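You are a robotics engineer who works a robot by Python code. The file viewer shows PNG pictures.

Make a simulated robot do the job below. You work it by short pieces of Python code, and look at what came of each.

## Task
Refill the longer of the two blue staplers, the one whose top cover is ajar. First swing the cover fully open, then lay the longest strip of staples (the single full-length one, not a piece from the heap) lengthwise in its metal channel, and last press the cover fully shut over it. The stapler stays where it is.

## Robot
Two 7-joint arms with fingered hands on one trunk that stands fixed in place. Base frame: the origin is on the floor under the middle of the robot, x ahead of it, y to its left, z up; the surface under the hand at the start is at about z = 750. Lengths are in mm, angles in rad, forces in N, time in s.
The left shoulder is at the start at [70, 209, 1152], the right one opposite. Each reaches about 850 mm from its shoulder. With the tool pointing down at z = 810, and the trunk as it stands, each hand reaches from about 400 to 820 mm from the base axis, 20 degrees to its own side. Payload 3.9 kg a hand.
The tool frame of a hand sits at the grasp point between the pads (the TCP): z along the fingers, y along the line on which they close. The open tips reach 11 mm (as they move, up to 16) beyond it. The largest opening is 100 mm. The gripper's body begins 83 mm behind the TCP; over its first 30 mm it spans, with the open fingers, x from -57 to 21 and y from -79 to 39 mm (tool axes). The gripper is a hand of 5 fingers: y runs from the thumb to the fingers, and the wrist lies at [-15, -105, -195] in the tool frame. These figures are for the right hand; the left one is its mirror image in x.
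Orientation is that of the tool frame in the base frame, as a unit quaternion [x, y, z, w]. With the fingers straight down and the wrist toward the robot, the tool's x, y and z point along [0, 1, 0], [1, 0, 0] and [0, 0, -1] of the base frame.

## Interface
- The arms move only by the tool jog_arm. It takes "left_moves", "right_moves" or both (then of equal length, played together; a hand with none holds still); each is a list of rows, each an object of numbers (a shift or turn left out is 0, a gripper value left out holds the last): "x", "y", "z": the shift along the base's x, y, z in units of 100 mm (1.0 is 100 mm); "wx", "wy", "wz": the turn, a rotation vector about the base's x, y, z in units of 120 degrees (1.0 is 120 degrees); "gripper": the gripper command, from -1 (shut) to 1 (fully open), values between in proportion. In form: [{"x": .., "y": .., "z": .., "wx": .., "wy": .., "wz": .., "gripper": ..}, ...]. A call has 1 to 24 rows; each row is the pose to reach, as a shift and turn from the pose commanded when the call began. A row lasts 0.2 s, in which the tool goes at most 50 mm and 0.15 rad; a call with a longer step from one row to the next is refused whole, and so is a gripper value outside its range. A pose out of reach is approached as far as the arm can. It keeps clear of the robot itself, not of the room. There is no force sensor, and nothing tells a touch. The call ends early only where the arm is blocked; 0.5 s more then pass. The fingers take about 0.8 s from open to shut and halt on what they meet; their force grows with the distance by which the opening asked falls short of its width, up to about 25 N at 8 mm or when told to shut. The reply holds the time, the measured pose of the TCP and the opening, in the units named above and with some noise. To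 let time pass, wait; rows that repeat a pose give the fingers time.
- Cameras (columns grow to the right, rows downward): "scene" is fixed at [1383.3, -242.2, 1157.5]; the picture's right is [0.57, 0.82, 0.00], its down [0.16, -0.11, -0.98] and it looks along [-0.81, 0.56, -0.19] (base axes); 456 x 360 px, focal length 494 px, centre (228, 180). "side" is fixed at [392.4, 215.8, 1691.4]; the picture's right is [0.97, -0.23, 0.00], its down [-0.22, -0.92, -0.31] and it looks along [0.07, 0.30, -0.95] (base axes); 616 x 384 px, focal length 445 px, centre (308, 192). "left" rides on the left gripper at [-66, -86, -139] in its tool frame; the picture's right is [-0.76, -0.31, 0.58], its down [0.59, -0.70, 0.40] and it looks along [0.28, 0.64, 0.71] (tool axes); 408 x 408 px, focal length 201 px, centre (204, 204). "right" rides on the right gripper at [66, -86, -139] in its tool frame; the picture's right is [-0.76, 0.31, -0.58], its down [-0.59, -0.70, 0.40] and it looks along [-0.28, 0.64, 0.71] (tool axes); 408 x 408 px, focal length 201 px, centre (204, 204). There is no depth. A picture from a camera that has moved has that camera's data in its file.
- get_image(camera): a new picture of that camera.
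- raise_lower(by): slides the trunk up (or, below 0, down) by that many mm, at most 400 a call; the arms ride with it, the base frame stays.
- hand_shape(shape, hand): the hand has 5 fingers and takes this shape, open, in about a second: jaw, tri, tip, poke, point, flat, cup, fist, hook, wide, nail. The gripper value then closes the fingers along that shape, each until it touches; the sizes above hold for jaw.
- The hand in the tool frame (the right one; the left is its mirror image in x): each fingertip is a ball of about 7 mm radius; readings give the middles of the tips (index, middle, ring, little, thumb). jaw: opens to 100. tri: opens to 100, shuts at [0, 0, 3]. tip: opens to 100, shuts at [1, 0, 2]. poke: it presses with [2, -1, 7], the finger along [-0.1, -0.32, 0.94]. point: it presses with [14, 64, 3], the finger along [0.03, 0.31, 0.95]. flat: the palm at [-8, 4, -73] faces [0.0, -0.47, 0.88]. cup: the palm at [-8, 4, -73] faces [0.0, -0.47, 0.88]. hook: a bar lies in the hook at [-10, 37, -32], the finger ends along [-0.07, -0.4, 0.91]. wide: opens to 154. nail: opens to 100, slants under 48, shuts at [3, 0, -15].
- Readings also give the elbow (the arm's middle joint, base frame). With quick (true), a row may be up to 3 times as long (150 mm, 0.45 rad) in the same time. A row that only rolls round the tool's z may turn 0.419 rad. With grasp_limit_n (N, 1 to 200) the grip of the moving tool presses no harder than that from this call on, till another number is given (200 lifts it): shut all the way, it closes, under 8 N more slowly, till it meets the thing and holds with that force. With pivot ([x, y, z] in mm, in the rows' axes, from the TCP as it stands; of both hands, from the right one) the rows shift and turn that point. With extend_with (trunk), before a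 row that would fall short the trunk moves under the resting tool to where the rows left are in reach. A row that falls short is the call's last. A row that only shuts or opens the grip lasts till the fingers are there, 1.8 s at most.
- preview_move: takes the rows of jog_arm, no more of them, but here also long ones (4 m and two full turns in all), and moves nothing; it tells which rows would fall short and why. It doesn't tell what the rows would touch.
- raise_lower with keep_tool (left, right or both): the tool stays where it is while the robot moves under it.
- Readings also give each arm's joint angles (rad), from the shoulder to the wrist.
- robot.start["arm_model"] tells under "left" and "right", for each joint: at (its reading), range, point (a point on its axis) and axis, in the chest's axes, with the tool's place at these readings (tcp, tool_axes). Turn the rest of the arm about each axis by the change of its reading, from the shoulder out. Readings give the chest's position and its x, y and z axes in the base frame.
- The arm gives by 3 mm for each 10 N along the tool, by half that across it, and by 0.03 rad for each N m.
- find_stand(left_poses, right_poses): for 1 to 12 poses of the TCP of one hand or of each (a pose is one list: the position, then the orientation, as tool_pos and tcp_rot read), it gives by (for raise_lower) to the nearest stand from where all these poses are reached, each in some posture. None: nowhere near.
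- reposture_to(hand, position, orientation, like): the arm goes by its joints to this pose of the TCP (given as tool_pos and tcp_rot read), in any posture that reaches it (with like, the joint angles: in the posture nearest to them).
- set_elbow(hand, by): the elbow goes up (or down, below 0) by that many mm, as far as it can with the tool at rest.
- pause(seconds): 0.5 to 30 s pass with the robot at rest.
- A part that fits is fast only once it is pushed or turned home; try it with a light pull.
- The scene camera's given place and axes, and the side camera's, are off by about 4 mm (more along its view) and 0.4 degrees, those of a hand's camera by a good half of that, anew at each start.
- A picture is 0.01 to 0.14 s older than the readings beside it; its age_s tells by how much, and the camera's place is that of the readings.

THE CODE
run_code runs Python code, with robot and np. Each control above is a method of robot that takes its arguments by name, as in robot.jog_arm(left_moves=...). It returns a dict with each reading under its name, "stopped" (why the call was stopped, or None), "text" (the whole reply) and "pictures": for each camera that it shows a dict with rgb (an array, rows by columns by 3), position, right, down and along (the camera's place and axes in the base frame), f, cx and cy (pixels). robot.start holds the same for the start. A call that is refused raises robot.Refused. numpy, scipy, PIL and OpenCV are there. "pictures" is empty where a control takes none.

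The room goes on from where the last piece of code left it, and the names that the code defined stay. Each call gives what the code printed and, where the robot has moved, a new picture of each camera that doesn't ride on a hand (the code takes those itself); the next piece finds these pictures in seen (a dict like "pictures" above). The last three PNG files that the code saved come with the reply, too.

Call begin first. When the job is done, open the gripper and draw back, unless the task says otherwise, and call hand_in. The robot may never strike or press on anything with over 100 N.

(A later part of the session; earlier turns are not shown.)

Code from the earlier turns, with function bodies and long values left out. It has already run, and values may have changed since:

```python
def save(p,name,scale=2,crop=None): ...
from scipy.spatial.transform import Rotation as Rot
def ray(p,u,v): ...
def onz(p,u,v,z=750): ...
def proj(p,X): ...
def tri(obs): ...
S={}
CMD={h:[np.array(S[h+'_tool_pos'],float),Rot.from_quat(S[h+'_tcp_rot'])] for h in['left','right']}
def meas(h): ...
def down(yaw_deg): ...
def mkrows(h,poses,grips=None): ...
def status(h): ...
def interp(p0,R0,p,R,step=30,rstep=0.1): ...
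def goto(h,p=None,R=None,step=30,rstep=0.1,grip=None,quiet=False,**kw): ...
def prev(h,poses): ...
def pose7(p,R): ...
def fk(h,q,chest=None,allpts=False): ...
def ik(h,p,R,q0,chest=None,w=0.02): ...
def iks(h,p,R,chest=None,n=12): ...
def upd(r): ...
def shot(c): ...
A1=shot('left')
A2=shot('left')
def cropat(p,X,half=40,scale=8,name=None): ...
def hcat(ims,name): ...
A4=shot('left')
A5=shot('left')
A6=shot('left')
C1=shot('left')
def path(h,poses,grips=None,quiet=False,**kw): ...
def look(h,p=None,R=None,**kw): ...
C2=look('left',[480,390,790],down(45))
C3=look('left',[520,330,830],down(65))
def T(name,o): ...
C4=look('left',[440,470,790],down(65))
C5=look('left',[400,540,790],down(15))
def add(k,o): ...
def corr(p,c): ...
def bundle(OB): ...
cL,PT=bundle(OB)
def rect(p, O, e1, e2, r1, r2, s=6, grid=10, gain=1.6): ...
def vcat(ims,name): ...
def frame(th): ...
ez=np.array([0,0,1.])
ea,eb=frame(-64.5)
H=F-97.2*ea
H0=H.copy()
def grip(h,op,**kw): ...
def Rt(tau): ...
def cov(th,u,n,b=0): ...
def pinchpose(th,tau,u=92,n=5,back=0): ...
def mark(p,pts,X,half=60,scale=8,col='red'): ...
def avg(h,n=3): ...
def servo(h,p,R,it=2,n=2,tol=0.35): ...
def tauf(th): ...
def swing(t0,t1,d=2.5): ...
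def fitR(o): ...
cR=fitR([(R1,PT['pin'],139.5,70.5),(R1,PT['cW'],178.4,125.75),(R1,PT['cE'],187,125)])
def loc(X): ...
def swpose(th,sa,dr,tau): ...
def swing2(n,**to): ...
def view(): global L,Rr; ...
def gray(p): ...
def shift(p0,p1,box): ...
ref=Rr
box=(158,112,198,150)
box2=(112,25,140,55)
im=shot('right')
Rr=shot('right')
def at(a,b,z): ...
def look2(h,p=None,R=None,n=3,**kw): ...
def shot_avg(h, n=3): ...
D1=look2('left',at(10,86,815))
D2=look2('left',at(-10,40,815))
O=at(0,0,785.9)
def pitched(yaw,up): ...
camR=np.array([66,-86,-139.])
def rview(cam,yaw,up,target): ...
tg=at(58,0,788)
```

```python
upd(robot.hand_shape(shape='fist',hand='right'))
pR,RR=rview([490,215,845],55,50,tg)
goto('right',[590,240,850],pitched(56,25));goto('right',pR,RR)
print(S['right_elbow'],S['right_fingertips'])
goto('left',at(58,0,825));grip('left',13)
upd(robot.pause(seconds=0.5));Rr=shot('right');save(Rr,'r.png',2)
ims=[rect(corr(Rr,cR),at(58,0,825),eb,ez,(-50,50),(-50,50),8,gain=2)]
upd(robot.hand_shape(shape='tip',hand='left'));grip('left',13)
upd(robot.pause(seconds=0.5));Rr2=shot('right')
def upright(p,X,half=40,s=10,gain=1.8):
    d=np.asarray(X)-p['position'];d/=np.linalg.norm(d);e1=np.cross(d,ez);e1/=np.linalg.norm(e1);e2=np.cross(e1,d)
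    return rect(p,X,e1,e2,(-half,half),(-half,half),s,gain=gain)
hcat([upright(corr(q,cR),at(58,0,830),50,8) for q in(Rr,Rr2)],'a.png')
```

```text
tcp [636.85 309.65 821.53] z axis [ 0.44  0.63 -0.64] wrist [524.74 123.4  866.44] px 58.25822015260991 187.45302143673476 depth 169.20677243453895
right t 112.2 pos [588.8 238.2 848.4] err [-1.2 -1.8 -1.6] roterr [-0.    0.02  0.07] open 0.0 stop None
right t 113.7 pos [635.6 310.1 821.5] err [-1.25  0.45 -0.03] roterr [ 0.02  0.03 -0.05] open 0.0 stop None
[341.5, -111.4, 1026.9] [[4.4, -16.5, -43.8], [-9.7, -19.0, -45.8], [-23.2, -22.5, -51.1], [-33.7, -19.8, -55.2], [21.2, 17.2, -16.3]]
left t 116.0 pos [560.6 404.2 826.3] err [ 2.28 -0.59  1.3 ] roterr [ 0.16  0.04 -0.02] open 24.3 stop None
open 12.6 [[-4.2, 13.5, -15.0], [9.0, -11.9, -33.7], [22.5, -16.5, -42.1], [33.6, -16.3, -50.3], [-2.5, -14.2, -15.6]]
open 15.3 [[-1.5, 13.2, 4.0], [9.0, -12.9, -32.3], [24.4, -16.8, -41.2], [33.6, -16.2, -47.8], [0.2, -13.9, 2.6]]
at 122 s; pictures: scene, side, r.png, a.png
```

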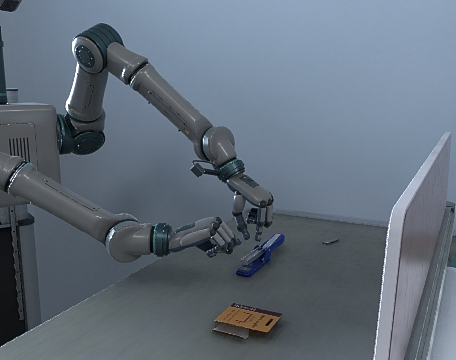

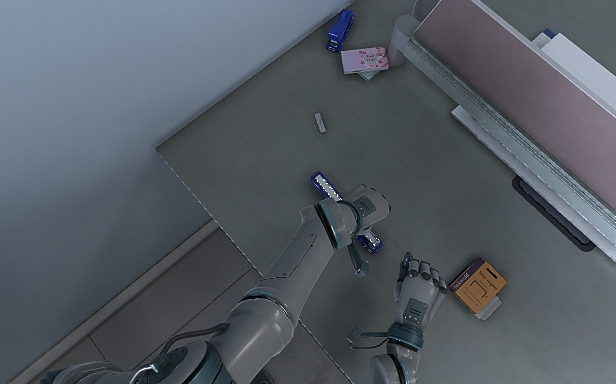

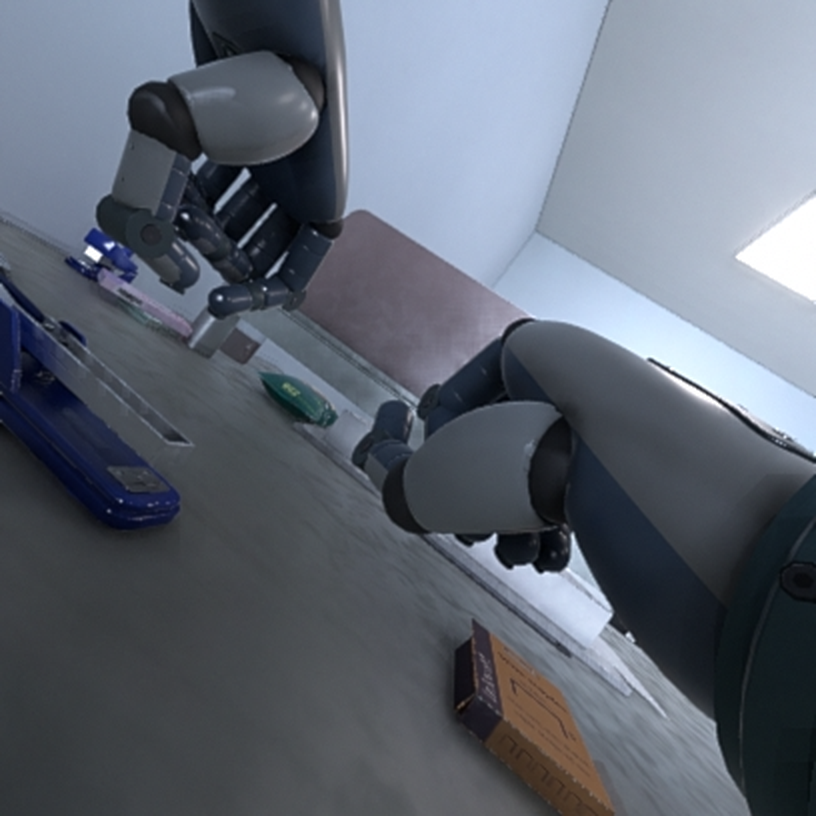

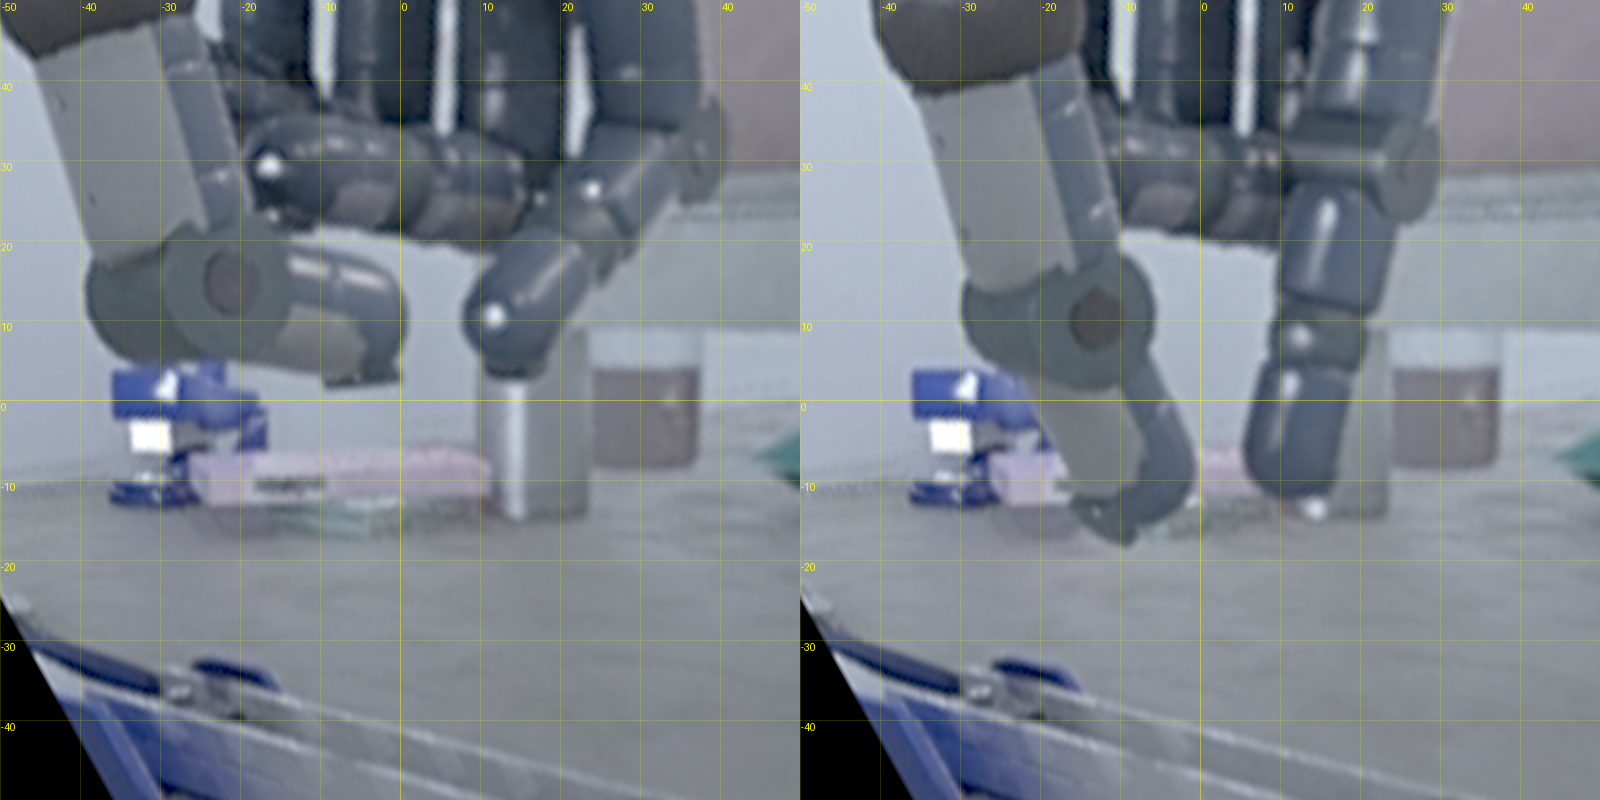

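```python
grip('left',26)
SC=np.mean([PT[k] for k in('SE','SW','NE','NW')],0);print(SC)
goto('left',at(40,0,860));goto('left',[535,600,860],down(12));goto('left',[SC[0]-0.5,SC[1],790],down(4))
G1=shot_avg('left',1);print(S['left_fingertips'],S['left_elbow'])
sx,sy=down(4).apply([1,0,0]),down(4).apply([0,1,0])
def toolrect(p,zt,r1=(-45,45),r2=(-20,20),s=12,gain=1.5):
    # plane at tool z=zt; picture right = -x of the tool (towards the camera side), up = +y of the tool
    P_,R=p['tool'];return rect(corr(p,cL),P_+R.apply([0,0,zt]),R.apply([-1,0,0]),R.apply([0,1,0]),r1,r2,s,grid=5,gain=gain)
print(G1['tool'][1].inv().apply(SC-G1['tool'][0]))
toolrect(G1,G1['tool'][0][2]-756.7).save('a.png')
```

```text
open 24.8 [[-0.1, 19.1, 4.4], [9.0, -12.9, -32.3], [24.4, -16.8, -41.2], [33.6, -16.2, -47.8], [-0.1, -21.3, 2.4]]
[535.32 681.34 756.76]
left t 125.7 pos [553.1 419.  861.6] err [ 2.53 -2.04  1.6 ] roterr [ 0.06  0.1  -0.02] open 25.0 stop None
left t 127.5 pos [535.8 598.  861.7] err [ 0.8 -2.   1.7] roterr [-0.02  0.16 -0.14] open 25.0 stop None
left t 128.9 pos [536.1 679.3 791.4] err [ 1.28 -2.04  1.4 ] roterr [-0.08 -0.08 -0.03] open 25.0 stop None
[[-0.1, 19.1, 4.4], [9.0, -12.9, -32.3], [24.4, -16.8, -41.2], [33.6, -16.2, -47.8], [-0.1, -21.3, 2.4]] [265.5, 412.4, 1088.9]
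[ 1.65 -0.91 34.24]
at 129 s; pictures: scene, side, a.png
```

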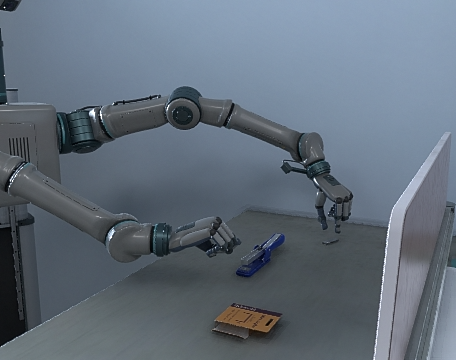

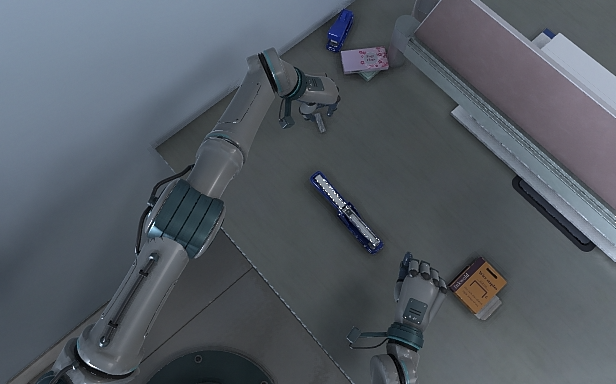

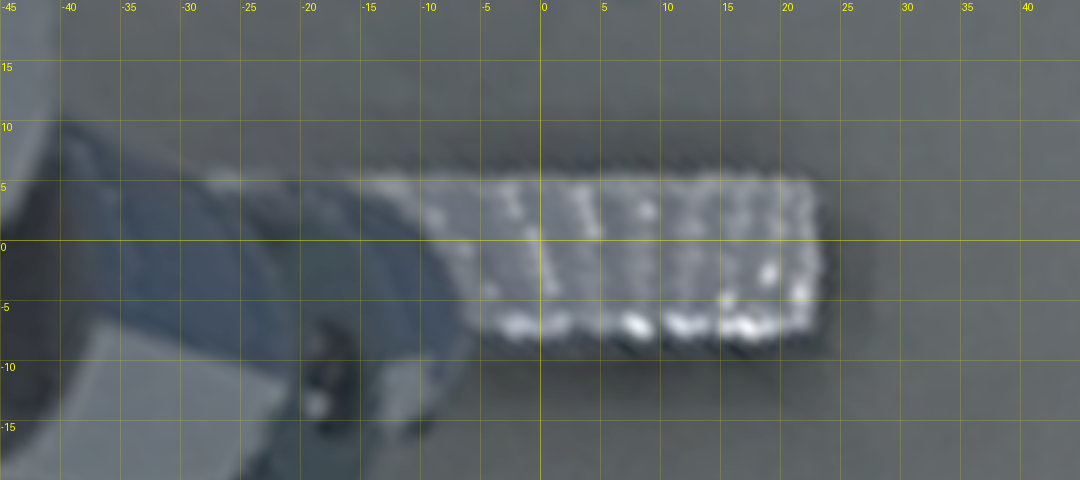

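```python
p=CMD['left'][0]+2.0*sx
goto('left',[p[0],p[1],768],step=8)
for z in (764,762,761,760,759):
    goto('left',[p[0],p[1],z],quiet=True);upd(robot.pause(seconds=0.5));print(z,meas('left')[0],S['left_fingertips'][0],S['left_fingertips'][4])
G2=shot_avg('left',1)
toolrect(G2,G2['tool'][0][2]-756.7).save('a.png');cropat(G2,G2['tool'][0],45,10,'b.png')
```

```text
left t 130.3 pos [536.9 681.3 770.6] err [ 2.22 -2.03  2.6 ] roterr [ 0.   -0.    0.05] open 25.0 stop None
764 [536.6 681.5 764.9] [-0.1, 19.1, 4.4] [-0.1, -21.3, 2.4]
762 [536.5 681.3 763.3] [-0.1, 19.1, 4.4] [-0.1, -21.3, 2.4]
761 [537.3 682.7 762.3] [-0.1, 19.1, 4.4] [-0.1, -21.3, 2.4]
760 [537.2 682.6 761.9] [-0.1, 19.1, 4.4] [-0.1, -21.3, 2.4]
759 [537.  682.3 762.2] [-0.1, 19.1, 4.4] [0.0, -21.3, 2.8]
crop (165, 196, 255, 286) scale 10
at 136 s; pictures: scene, side, a.png, b.png
```

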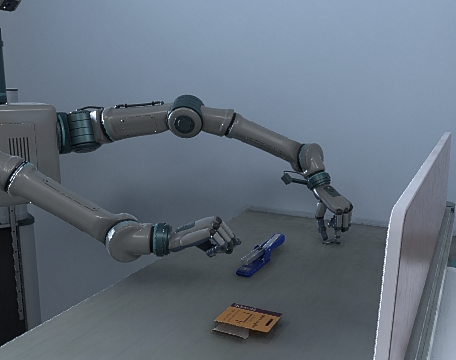

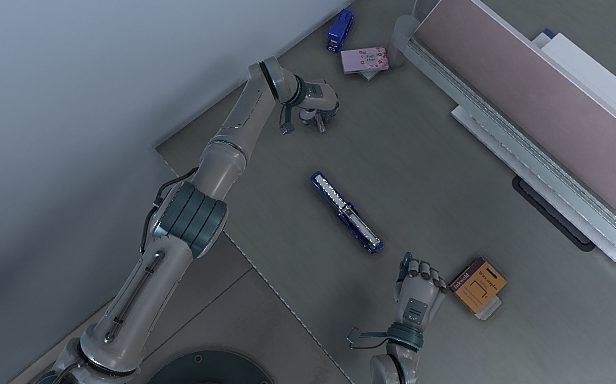

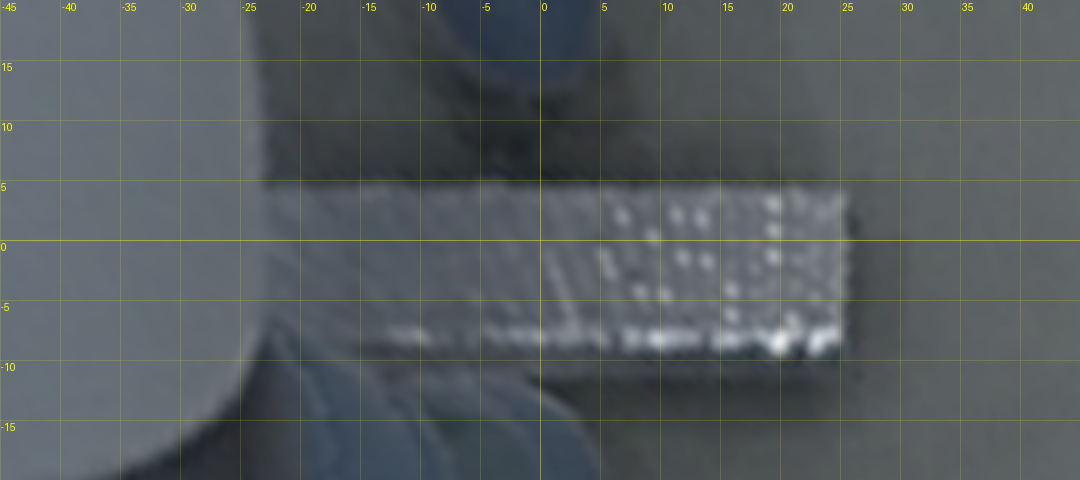

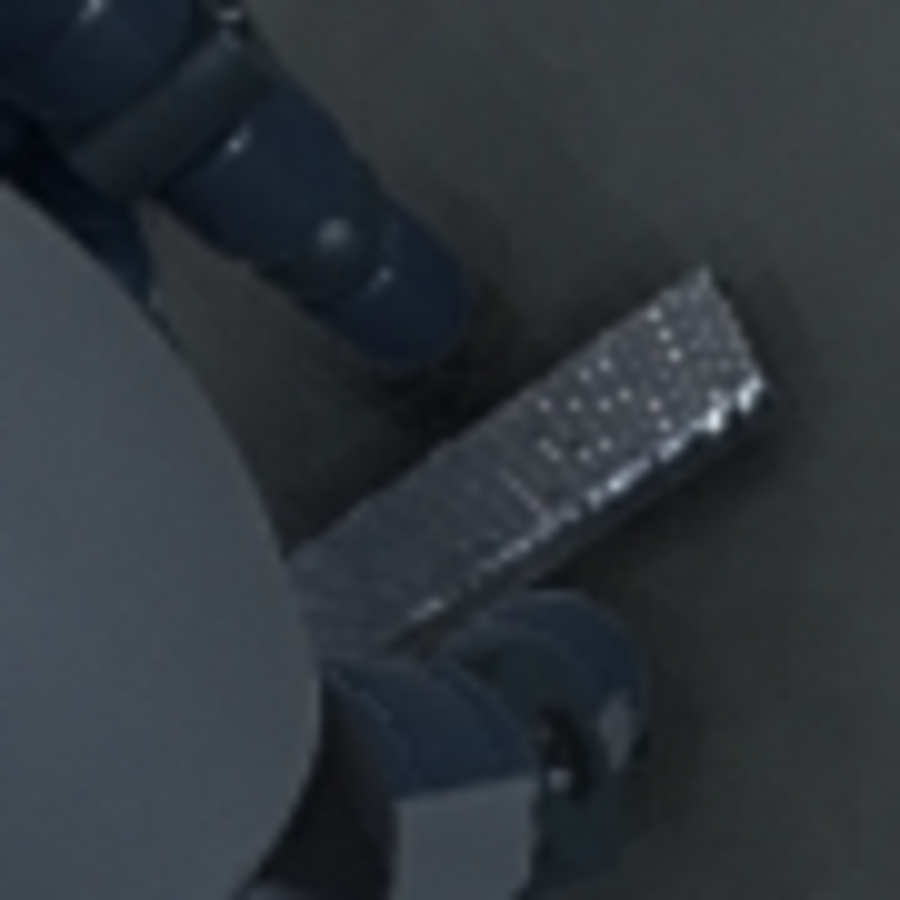

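```python
p=CMD['left'][0]-1.0*sy
goto('left',[p[0],p[1],761.5],quiet=True);goto('left',[p[0],p[1],760.5])
grip('left',0,grasp_limit_n=3)
G3=shot_avg('left',1);status('left');print(S['left_fingertips'])
goto('left',[p[0],p[1],766],step=2)
G4=shot_avg('left',1);print(S['left_fingertips'])
vcat([toolrect(G3,5.4),toolrect(G4,5.4)],'a.png');hcat([cropat(g,g['tool'][0],45,8) for g in(G3,G4)],'b.png')
```

```text
left t 137.2 pos [537.2 682.6 762.9] err [ 3.52 -0.66  2.4 ] roterr [ 0.08 -0.08  0.05] open 25.1 stop None
open 9.3 [[-1.0, 12.1, 2.7], [8.9, -13.1, -35.7], [22.8, -17.6, -45.5], [33.2, -17.1, -53.0], [0.0, -7.9, 3.0]]
left t 139.6 pos [535.2 682.3 763.5] err [ 1.52 -0.96  3.  ] roterr [ 0.17 -0.16  0.05] open 15.4 stop None
[[-1.4, 11.8, 3.1], [8.5, -13.0, -38.2], [22.4, -17.8, -47.2], [32.8, -17.5, -55.7], [-0.5, -6.9, 1.8]]
left t 140.6 pos [535.6 681.8 767.1] err [ 1.92 -1.46  1.1 ] roterr [ 0.   -0.    0.05] open 14.0 stop None
[[-0.9, 13.4, 3.7], [9.1, -11.8, -33.8], [24.3, -15.8, -41.4], [32.7, -15.7, -49.0], [-1.4, -5.9, 3.7]]
crop (164, 198, 254, 288) scale 8
crop (164, 198, 254, 288) scale 8
at 142 s; pictures: scene, side, a.png, b.png
```

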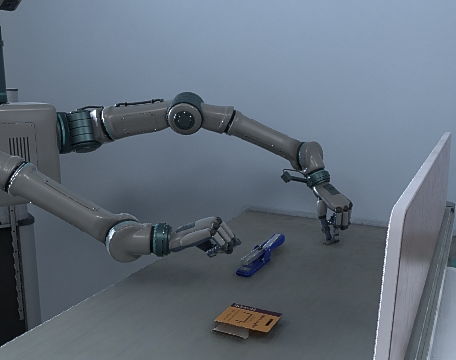

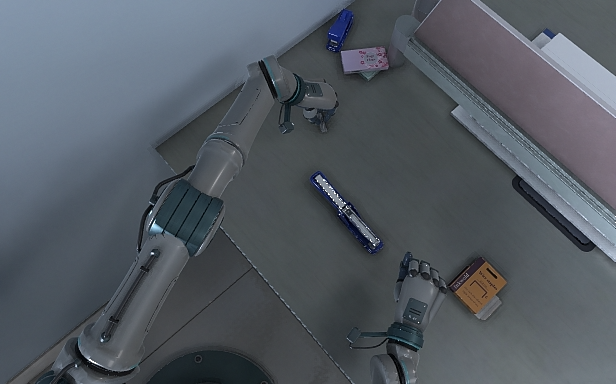

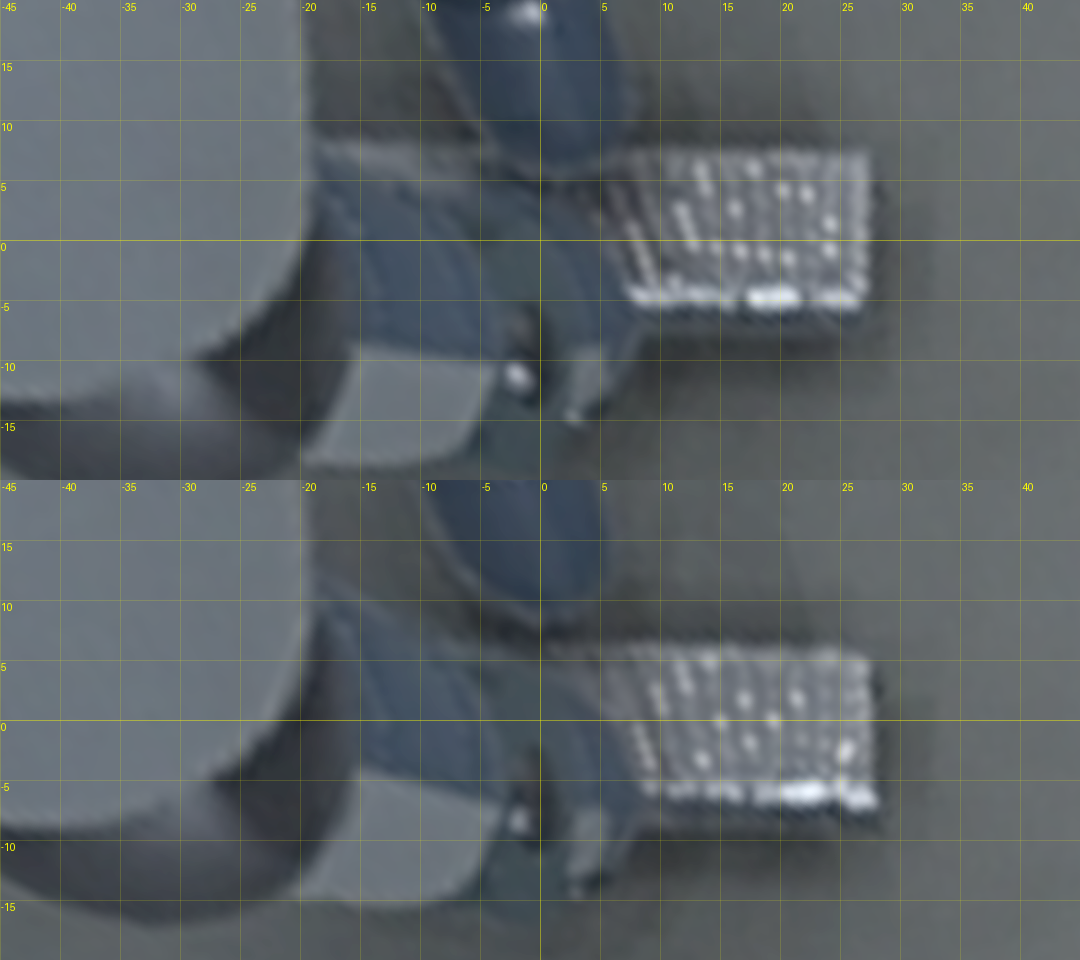

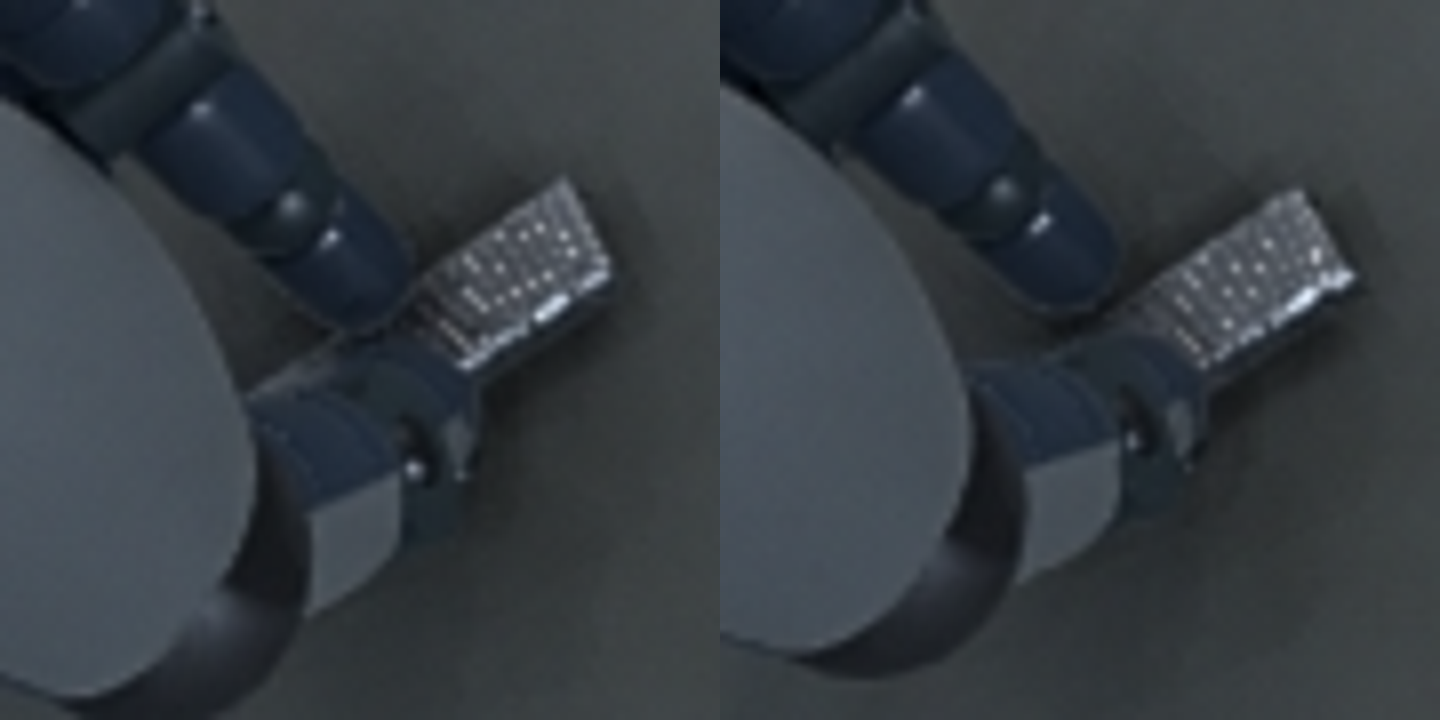

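```python
grip('left',26)
goto('left',[p[0],p[1],790],step=8)
upd(robot.hand_shape(shape='nail',hand='left'));grip('left',23)
goto('left',[p[0],p[1],775],step=8)
G5=shot_avg('left',1);print(S['left_fingertips'])
toolrect(G5,G5['tool'][0][2]-756.7).save('a.png');cropat(G5,G5['tool'][0],55,8,'b.png')
```

```text
open 26.9 [[0.5, 20.3, 3.7], [8.5, -12.2, -32.8], [24.3, -15.8, -41.4], [32.7, -15.7, -49.0], [-0.2, -20.8, 2.4]]
left t 143.9 pos [536.9 683.1 792.5] err [ 3.22 -0.16  2.5 ] roterr [ 0.08 -0.08  0.05] open 27.2 stop None
open 23.6 [[-2.7, 19.2, -13.5], [8.5, -12.2, -32.8], [24.7, -16.8, -40.3], [32.7, -15.7, -49.0], [-1.7, -19.4, -14.6]]
left t 148.0 pos [535.  682.6 776.4] err [ 1.32 -0.66  1.4 ] roterr [ 0.   -0.    0.05] open 23.1 stop None
[[-2.7, 19.2, -13.5], [8.5, -12.2, -32.8], [23.7, -16.7, -40.9], [32.7, -15.7, -49.0], [-1.7, -19.4, -14.6]]
crop (153, 188, 263, 298) scale 8
at 148 s; pictures: scene, side, a.png, b.png
```

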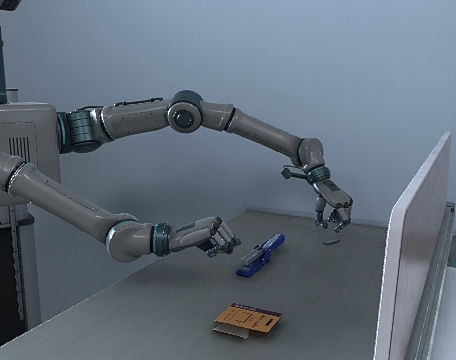

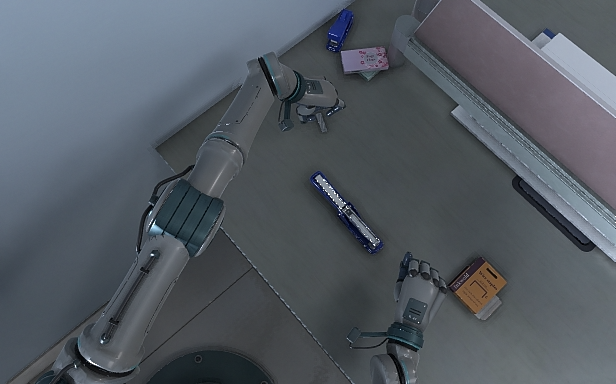

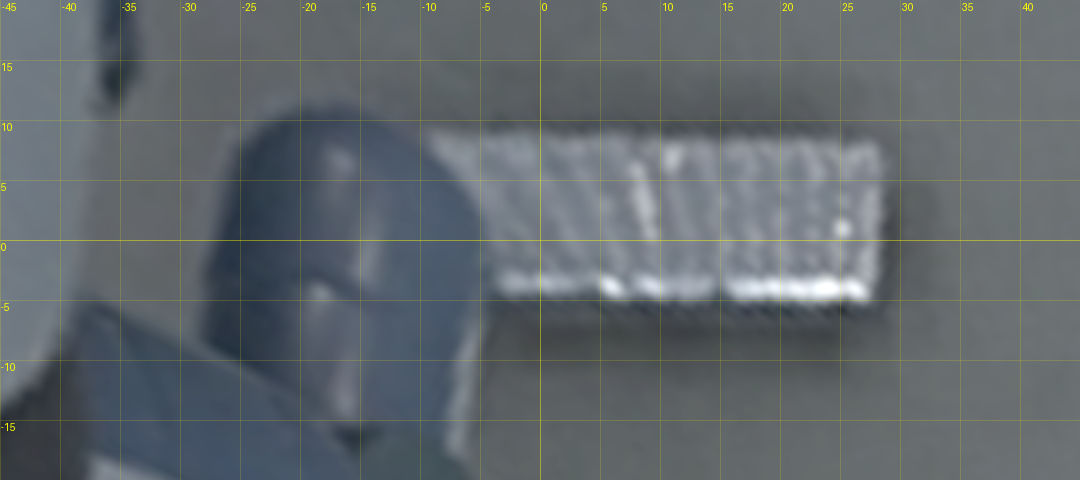

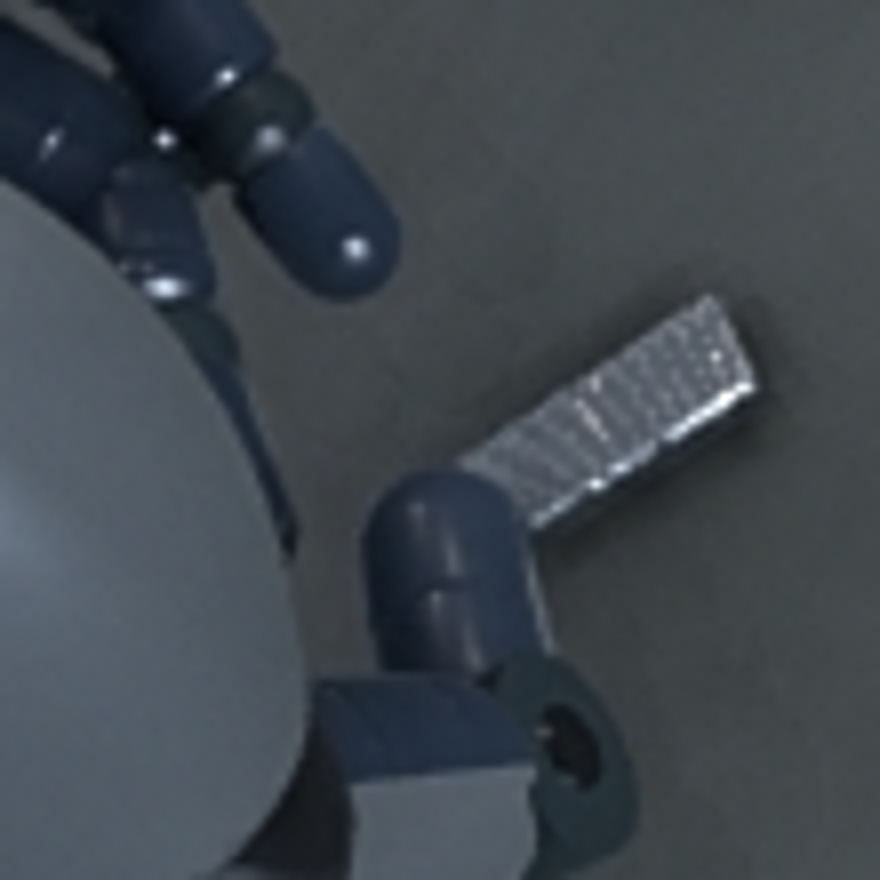

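```python
p=CMD['left'][0]+2.0*sy
goto('left',[p[0],p[1],752],step=8)
for z in (747,745,744,743,742):
    goto('left',[p[0],p[1],z],quiet=True);upd(robot.pause(seconds=0.5));print(z,meas('left')[0],S['left_fingertips'][0],S['left_fingertips'][4])
G6=shot_avg('left',1)
toolrect(G6,G6['tool'][0][2]-756).save('a.png');cropat(G6,G6['tool'][0]+[0,0,10],45,10,'b.png')
```

```text
left t 149.4 pos [538.  682.3 752.7] err [ 2.32 -1.1   0.7 ] roterr [ 0.08 -0.08  0.05] open 23.1 stop None
747 [536.8 682.6 748.5] [-2.7, 19.2, -13.5] [-1.7, -19.4, -14.6]
745 [537.  682.6 746.2] [-2.7, 19.2, -13.5] [-1.7, -19.4, -14.6]
744 [536.5 682.7 746.2] [-2.7, 19.2, -13.5] [-1.7, -19.4, -14.6]
743 [537.3 681.9 744.3] [-2.7, 19.2, -13.5] [-1.7, -19.4, -14.6]
742 [537.3 681.9 744. ] [-2.7, 19.2, -13.5] [-1.7, -19.4, -14.6]
crop (157, 196, 247, 286) scale 10
at 155 s; pictures: scene, side, a.png, b.png
```

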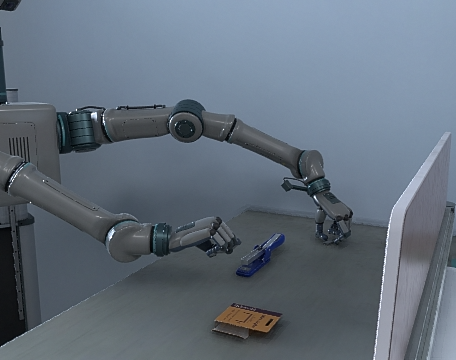

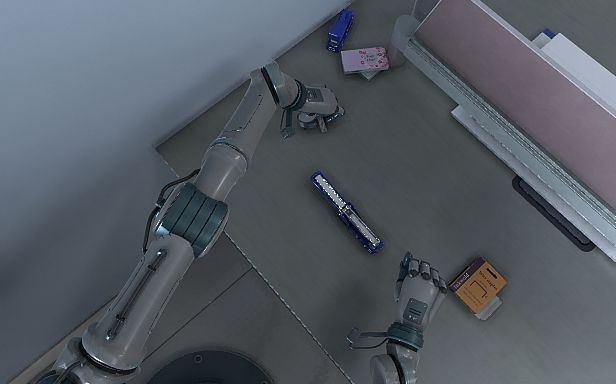

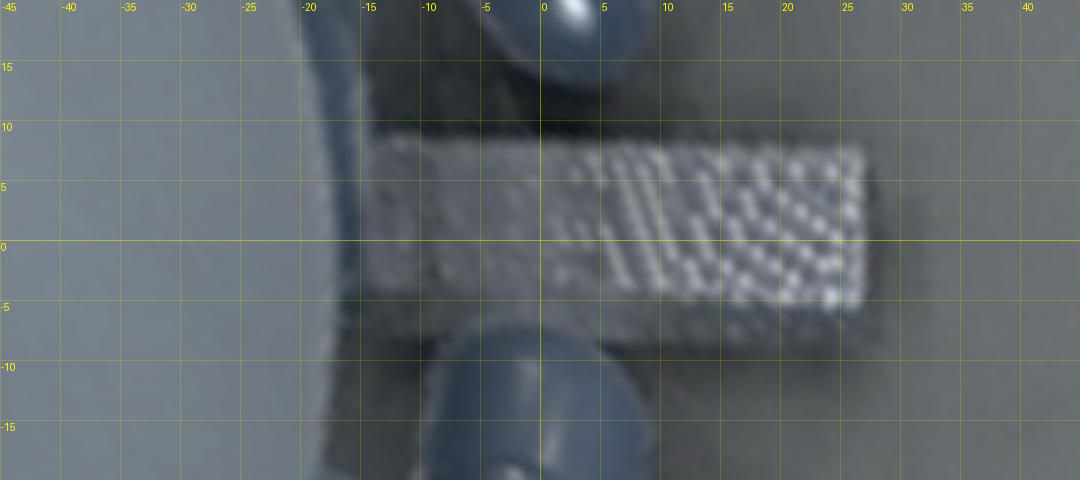

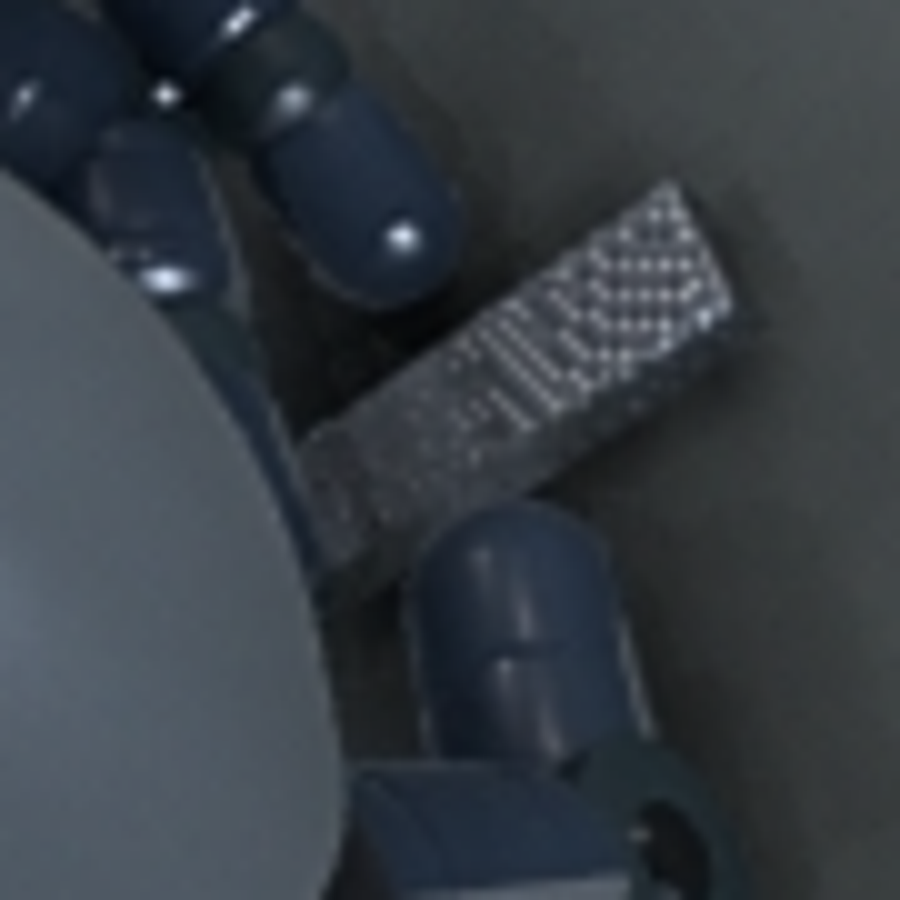

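```python
p=CMD['left'][0]+1.2*sy
goto('left',[p[0],p[1],742.5],quiet=True);goto('left',[p[0],p[1],741.5])
grip('left',0,grasp_limit_n=5)
G7=shot_avg('left',1);status('left');print(S['left_fingertips'])
goto('left',[p[0],p[1],750],step=4)
G8=shot_avg('left',1);print(S['left_fingertips'])
vcat([toolrect(G7,-12.5),toolrect(G8,-12.5)],'a.png');hcat([cropat(g,g['tool'][0]+[0,0,10],45,8) for g in(G7,G8)],'b.png')
```

```text
left t 155.9 pos [538.2 682.3 744.1] err [ 1.32 -1.18  2.6 ] roterr [ 0.   -0.    0.05] open 23.3 stop None
open 6.1 [[-4.3, 10.8, -15.7], [8.2, -14.7, -41.4], [24.0, -19.1, -47.6], [31.9, -18.6, -57.1], [-2.3, -11.2, -15.0]]
left t 158.1 pos [539.1 682.3 745.4] err [ 2.22 -1.18  3.9 ] roterr [ 0.17 -0.16  0.05] open 6.0 stop None
[[-4.3, 10.8, -15.7], [8.1, -15.6, -44.8], [22.5, -19.6, -51.0], [32.5, -18.3, -59.8], [-2.3, -11.2, -15.0]]
left t 158.9 pos [538.5 682.6 750.1] err [ 1.62 -0.88  0.1 ] roterr [ 0.17 -0.16  0.05] open 5.6 stop None
[[-4.4, 9.9, -15.3], [7.8, -14.9, -47.0], [22.9, -19.2, -52.7], [32.5, -17.6, -61.4], [-2.3, -11.2, -15.0]]
crop (157, 195, 247, 285) scale 8
crop (160, 196, 250, 286) scale 8
at 159 s; pictures: scene, side, a.png, b.png
```

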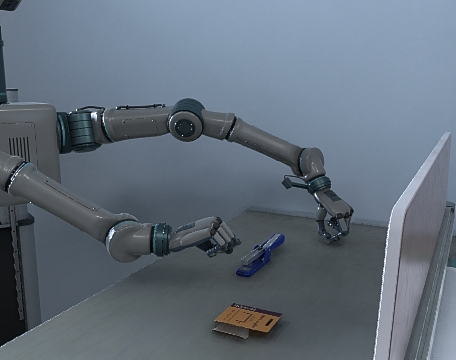

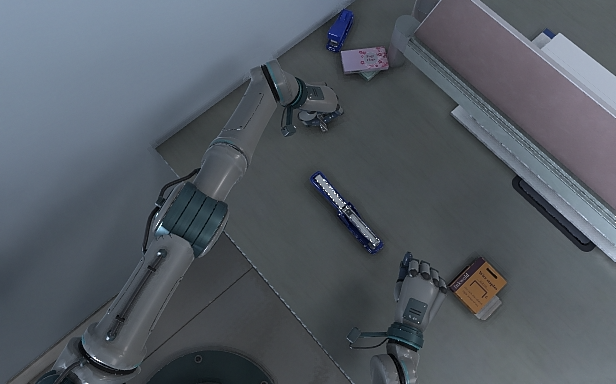

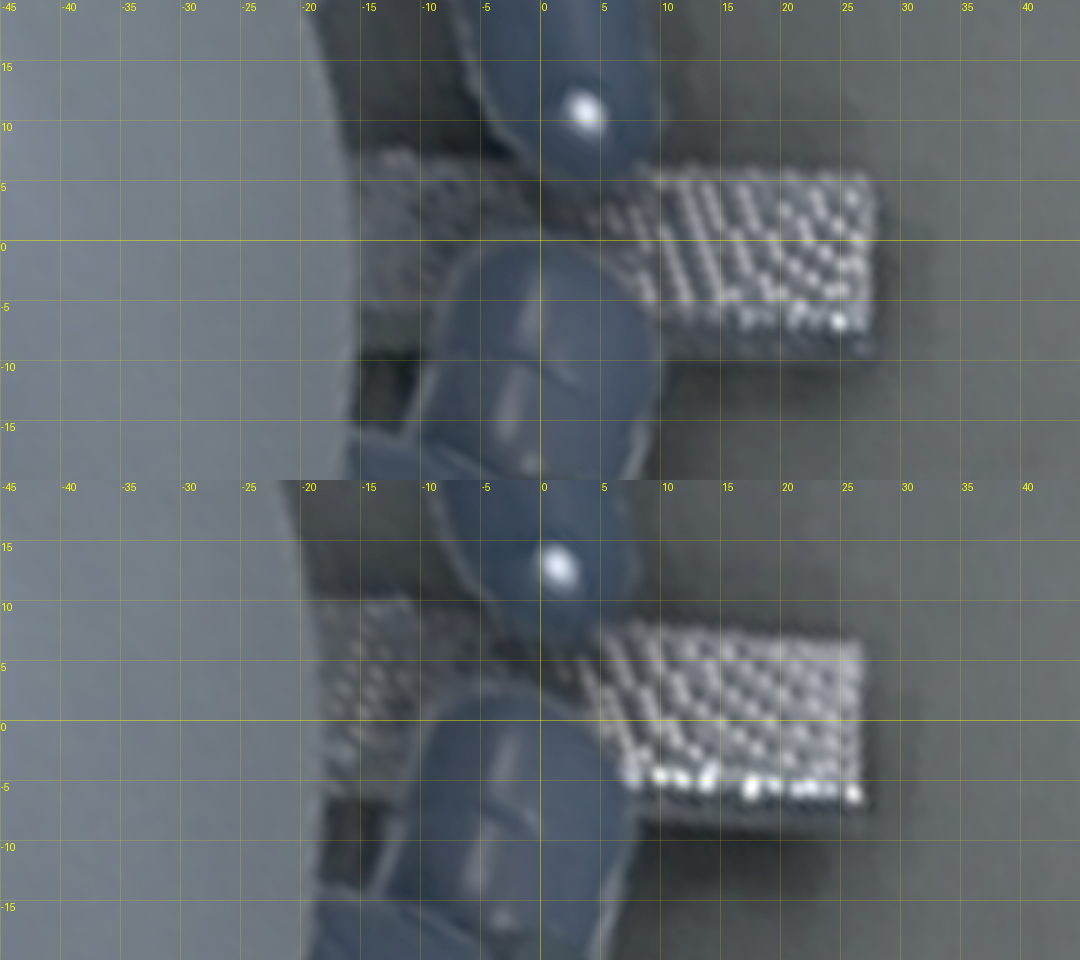

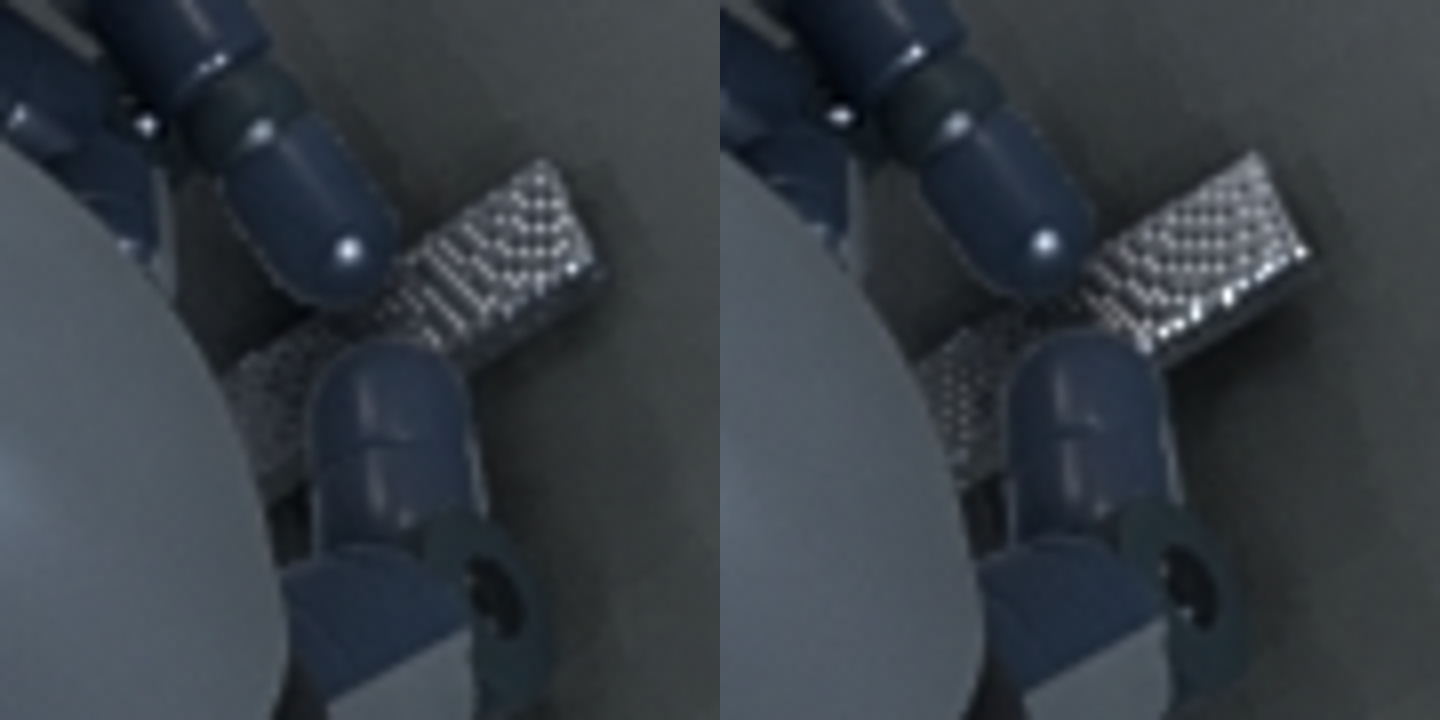

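```python
# fixed left camera in the tool frame
def camtool(p):
    P_,R=p['tool'];Ri=R.inv();return Ri.apply(p['position']-P_),[Ri.apply(p[k]) for k in('right','down','along')]
cs=[camtool(g) for g in(A1,A2,A4,A5,A6,C1,C2,C3,C4,C5,D1,D2,G1,G2,G5,G6,G7,G8)]
print(np.array([c[0] for c in cs]))
CT=dict(position=np.median([c[0] for c in cs],0),f=201.1,cx=204.,cy=204.,tool=(np.zeros(3),Rot.identity()))
for i,k in enumerate(('right','down','along')): CT[k]=np.median([c[1][i] for c in cs],0)
CTc=corr(CT,cL);print(CTc)
def tview(p): q=dict(CTc);q['rgb']=p['rgb'];return q
def toolrect(p,zt,r1=(-45,45),r2=(-20,20),s=12,gain=1.5,grid=5):
    return rect(tview(p),[0,0,zt],[-1,0,0],[0,1,0],r1,r2,s,grid=grid,gain=gain)
goto('left',[p[0],p[1],760],step=4)
G9=shot_avg('left',1);upd(robot.pause(seconds=4));G10=shot_avg('left',1);print(S['left_fingertips'],S['left_opening'])
vcat([toolrect(g,-12.5,r2=(-15,15)) for g in(G8,G9,G10)],'a.png')
```

```text
[[ -63.5   -87.09 -139.42]
 [ -66.6   -86.89 -138.33]
 [ -67.57  -86.96 -140.46]
 [ -64.54  -87.39 -139.2 ]
 [ -65.4   -86.08 -139.69]
 [ -65.67  -86.61 -140.23]
 [ -65.75  -85.91 -139.79]
 [ -65.71  -85.7  -140.17]
 [ -65.75  -83.65 -137.91]
 [ -66.35  -86.   -139.3 ]
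 [ -65.67  -85.43 -139.15]
 [ -67.17  -85.05 -139.14]
 [ -64.48  -86.08 -140.41]
 [ -64.6   -87.19 -140.32]
 [ -66.93  -86.94 -139.6 ]
 [ -66.38  -85.91 -140.64]
 [ -65.97  -86.19 -140.03]
 [ -65.02  -85.51 -141.81]]
{'position': array([ -64.74,  -84.6 , -138.18]), 'f': 201.1, 'cx': 204.0, 'cy': 204.0, 'tool': (array([0., 0., 0.]), Rotation.from_matrix(array([[1., 0., 0.],
                            [0., 1., 0.],
                            [0., 0., 1.]]))), 'right': array([-0.75, -0.31,  0.58]), 'down': array([ 0.59, -0.7 ,  0.39]), 'along': array([0.29, 0.64, 0.71])}
left t 160.4 pos [537.8 682.5 760.6] err [ 0.92 -0.98  0.6 ] roterr [ 0.   -0.    0.05] open 5.6 stop None
[[-4.4, 9.9, -15.3], [7.6, -14.6, -46.8], [23.6, -19.1, -53.9], [32.5, -17.6, -61.4], [-3.0, -10.9, -15.4]] 5.5
at 165 s; pictures: scene, side, a.png
```

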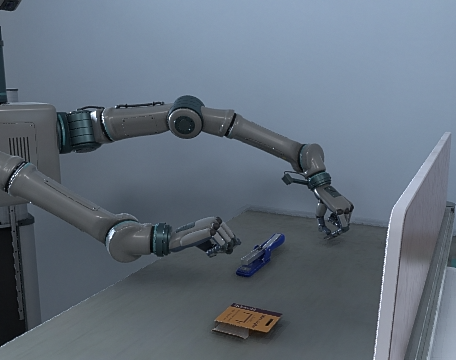

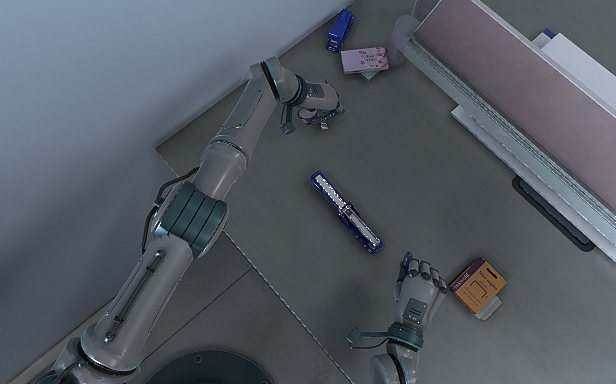

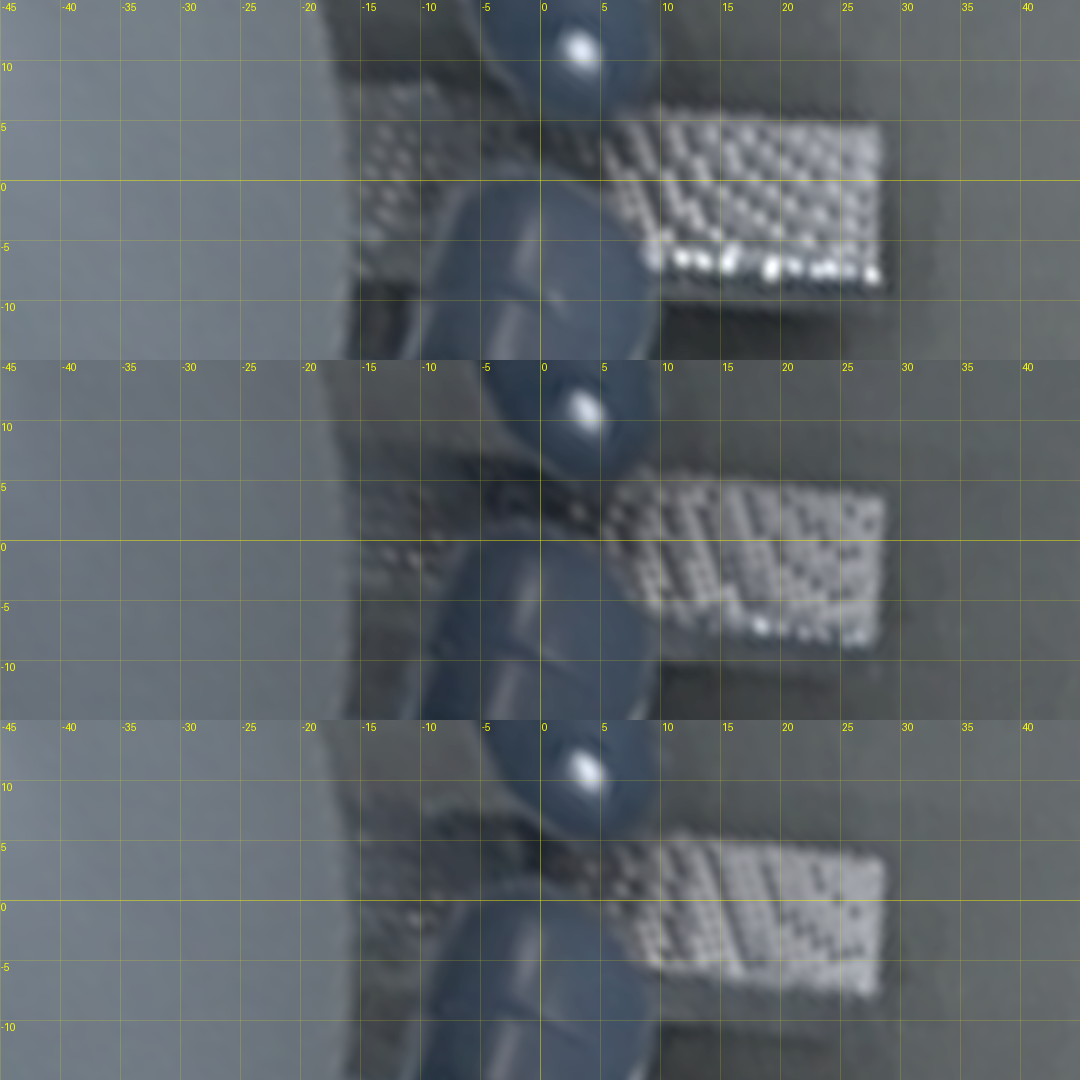

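```python
gs=[]
for i in range(3):
    upd(robot.pause(seconds=3));gs.append(shot('left'));print(S['left_fingertips'][0],S['left_fingertips'][4],S['left_opening'])
vcat([toolrect(g,-12.5,r2=(-15,15)) for g in gs],'a.png')
sc=shot('scene');upright(sc,meas('left')[0]+[0,0,10],50,8).save('b.png')
```

```text
[-4.4, 9.9, -15.3] [-3.0, -10.9, -15.4] 5.5
[-5.3, 8.8, -15.8] [-3.0, -12.2, -13.5] 5.1
[-4.1, 10.4, -14.1] [-2.9, -11.1, -15.8] 4.2
at 174 s; pictures: scene, side, a.png, b.png
```

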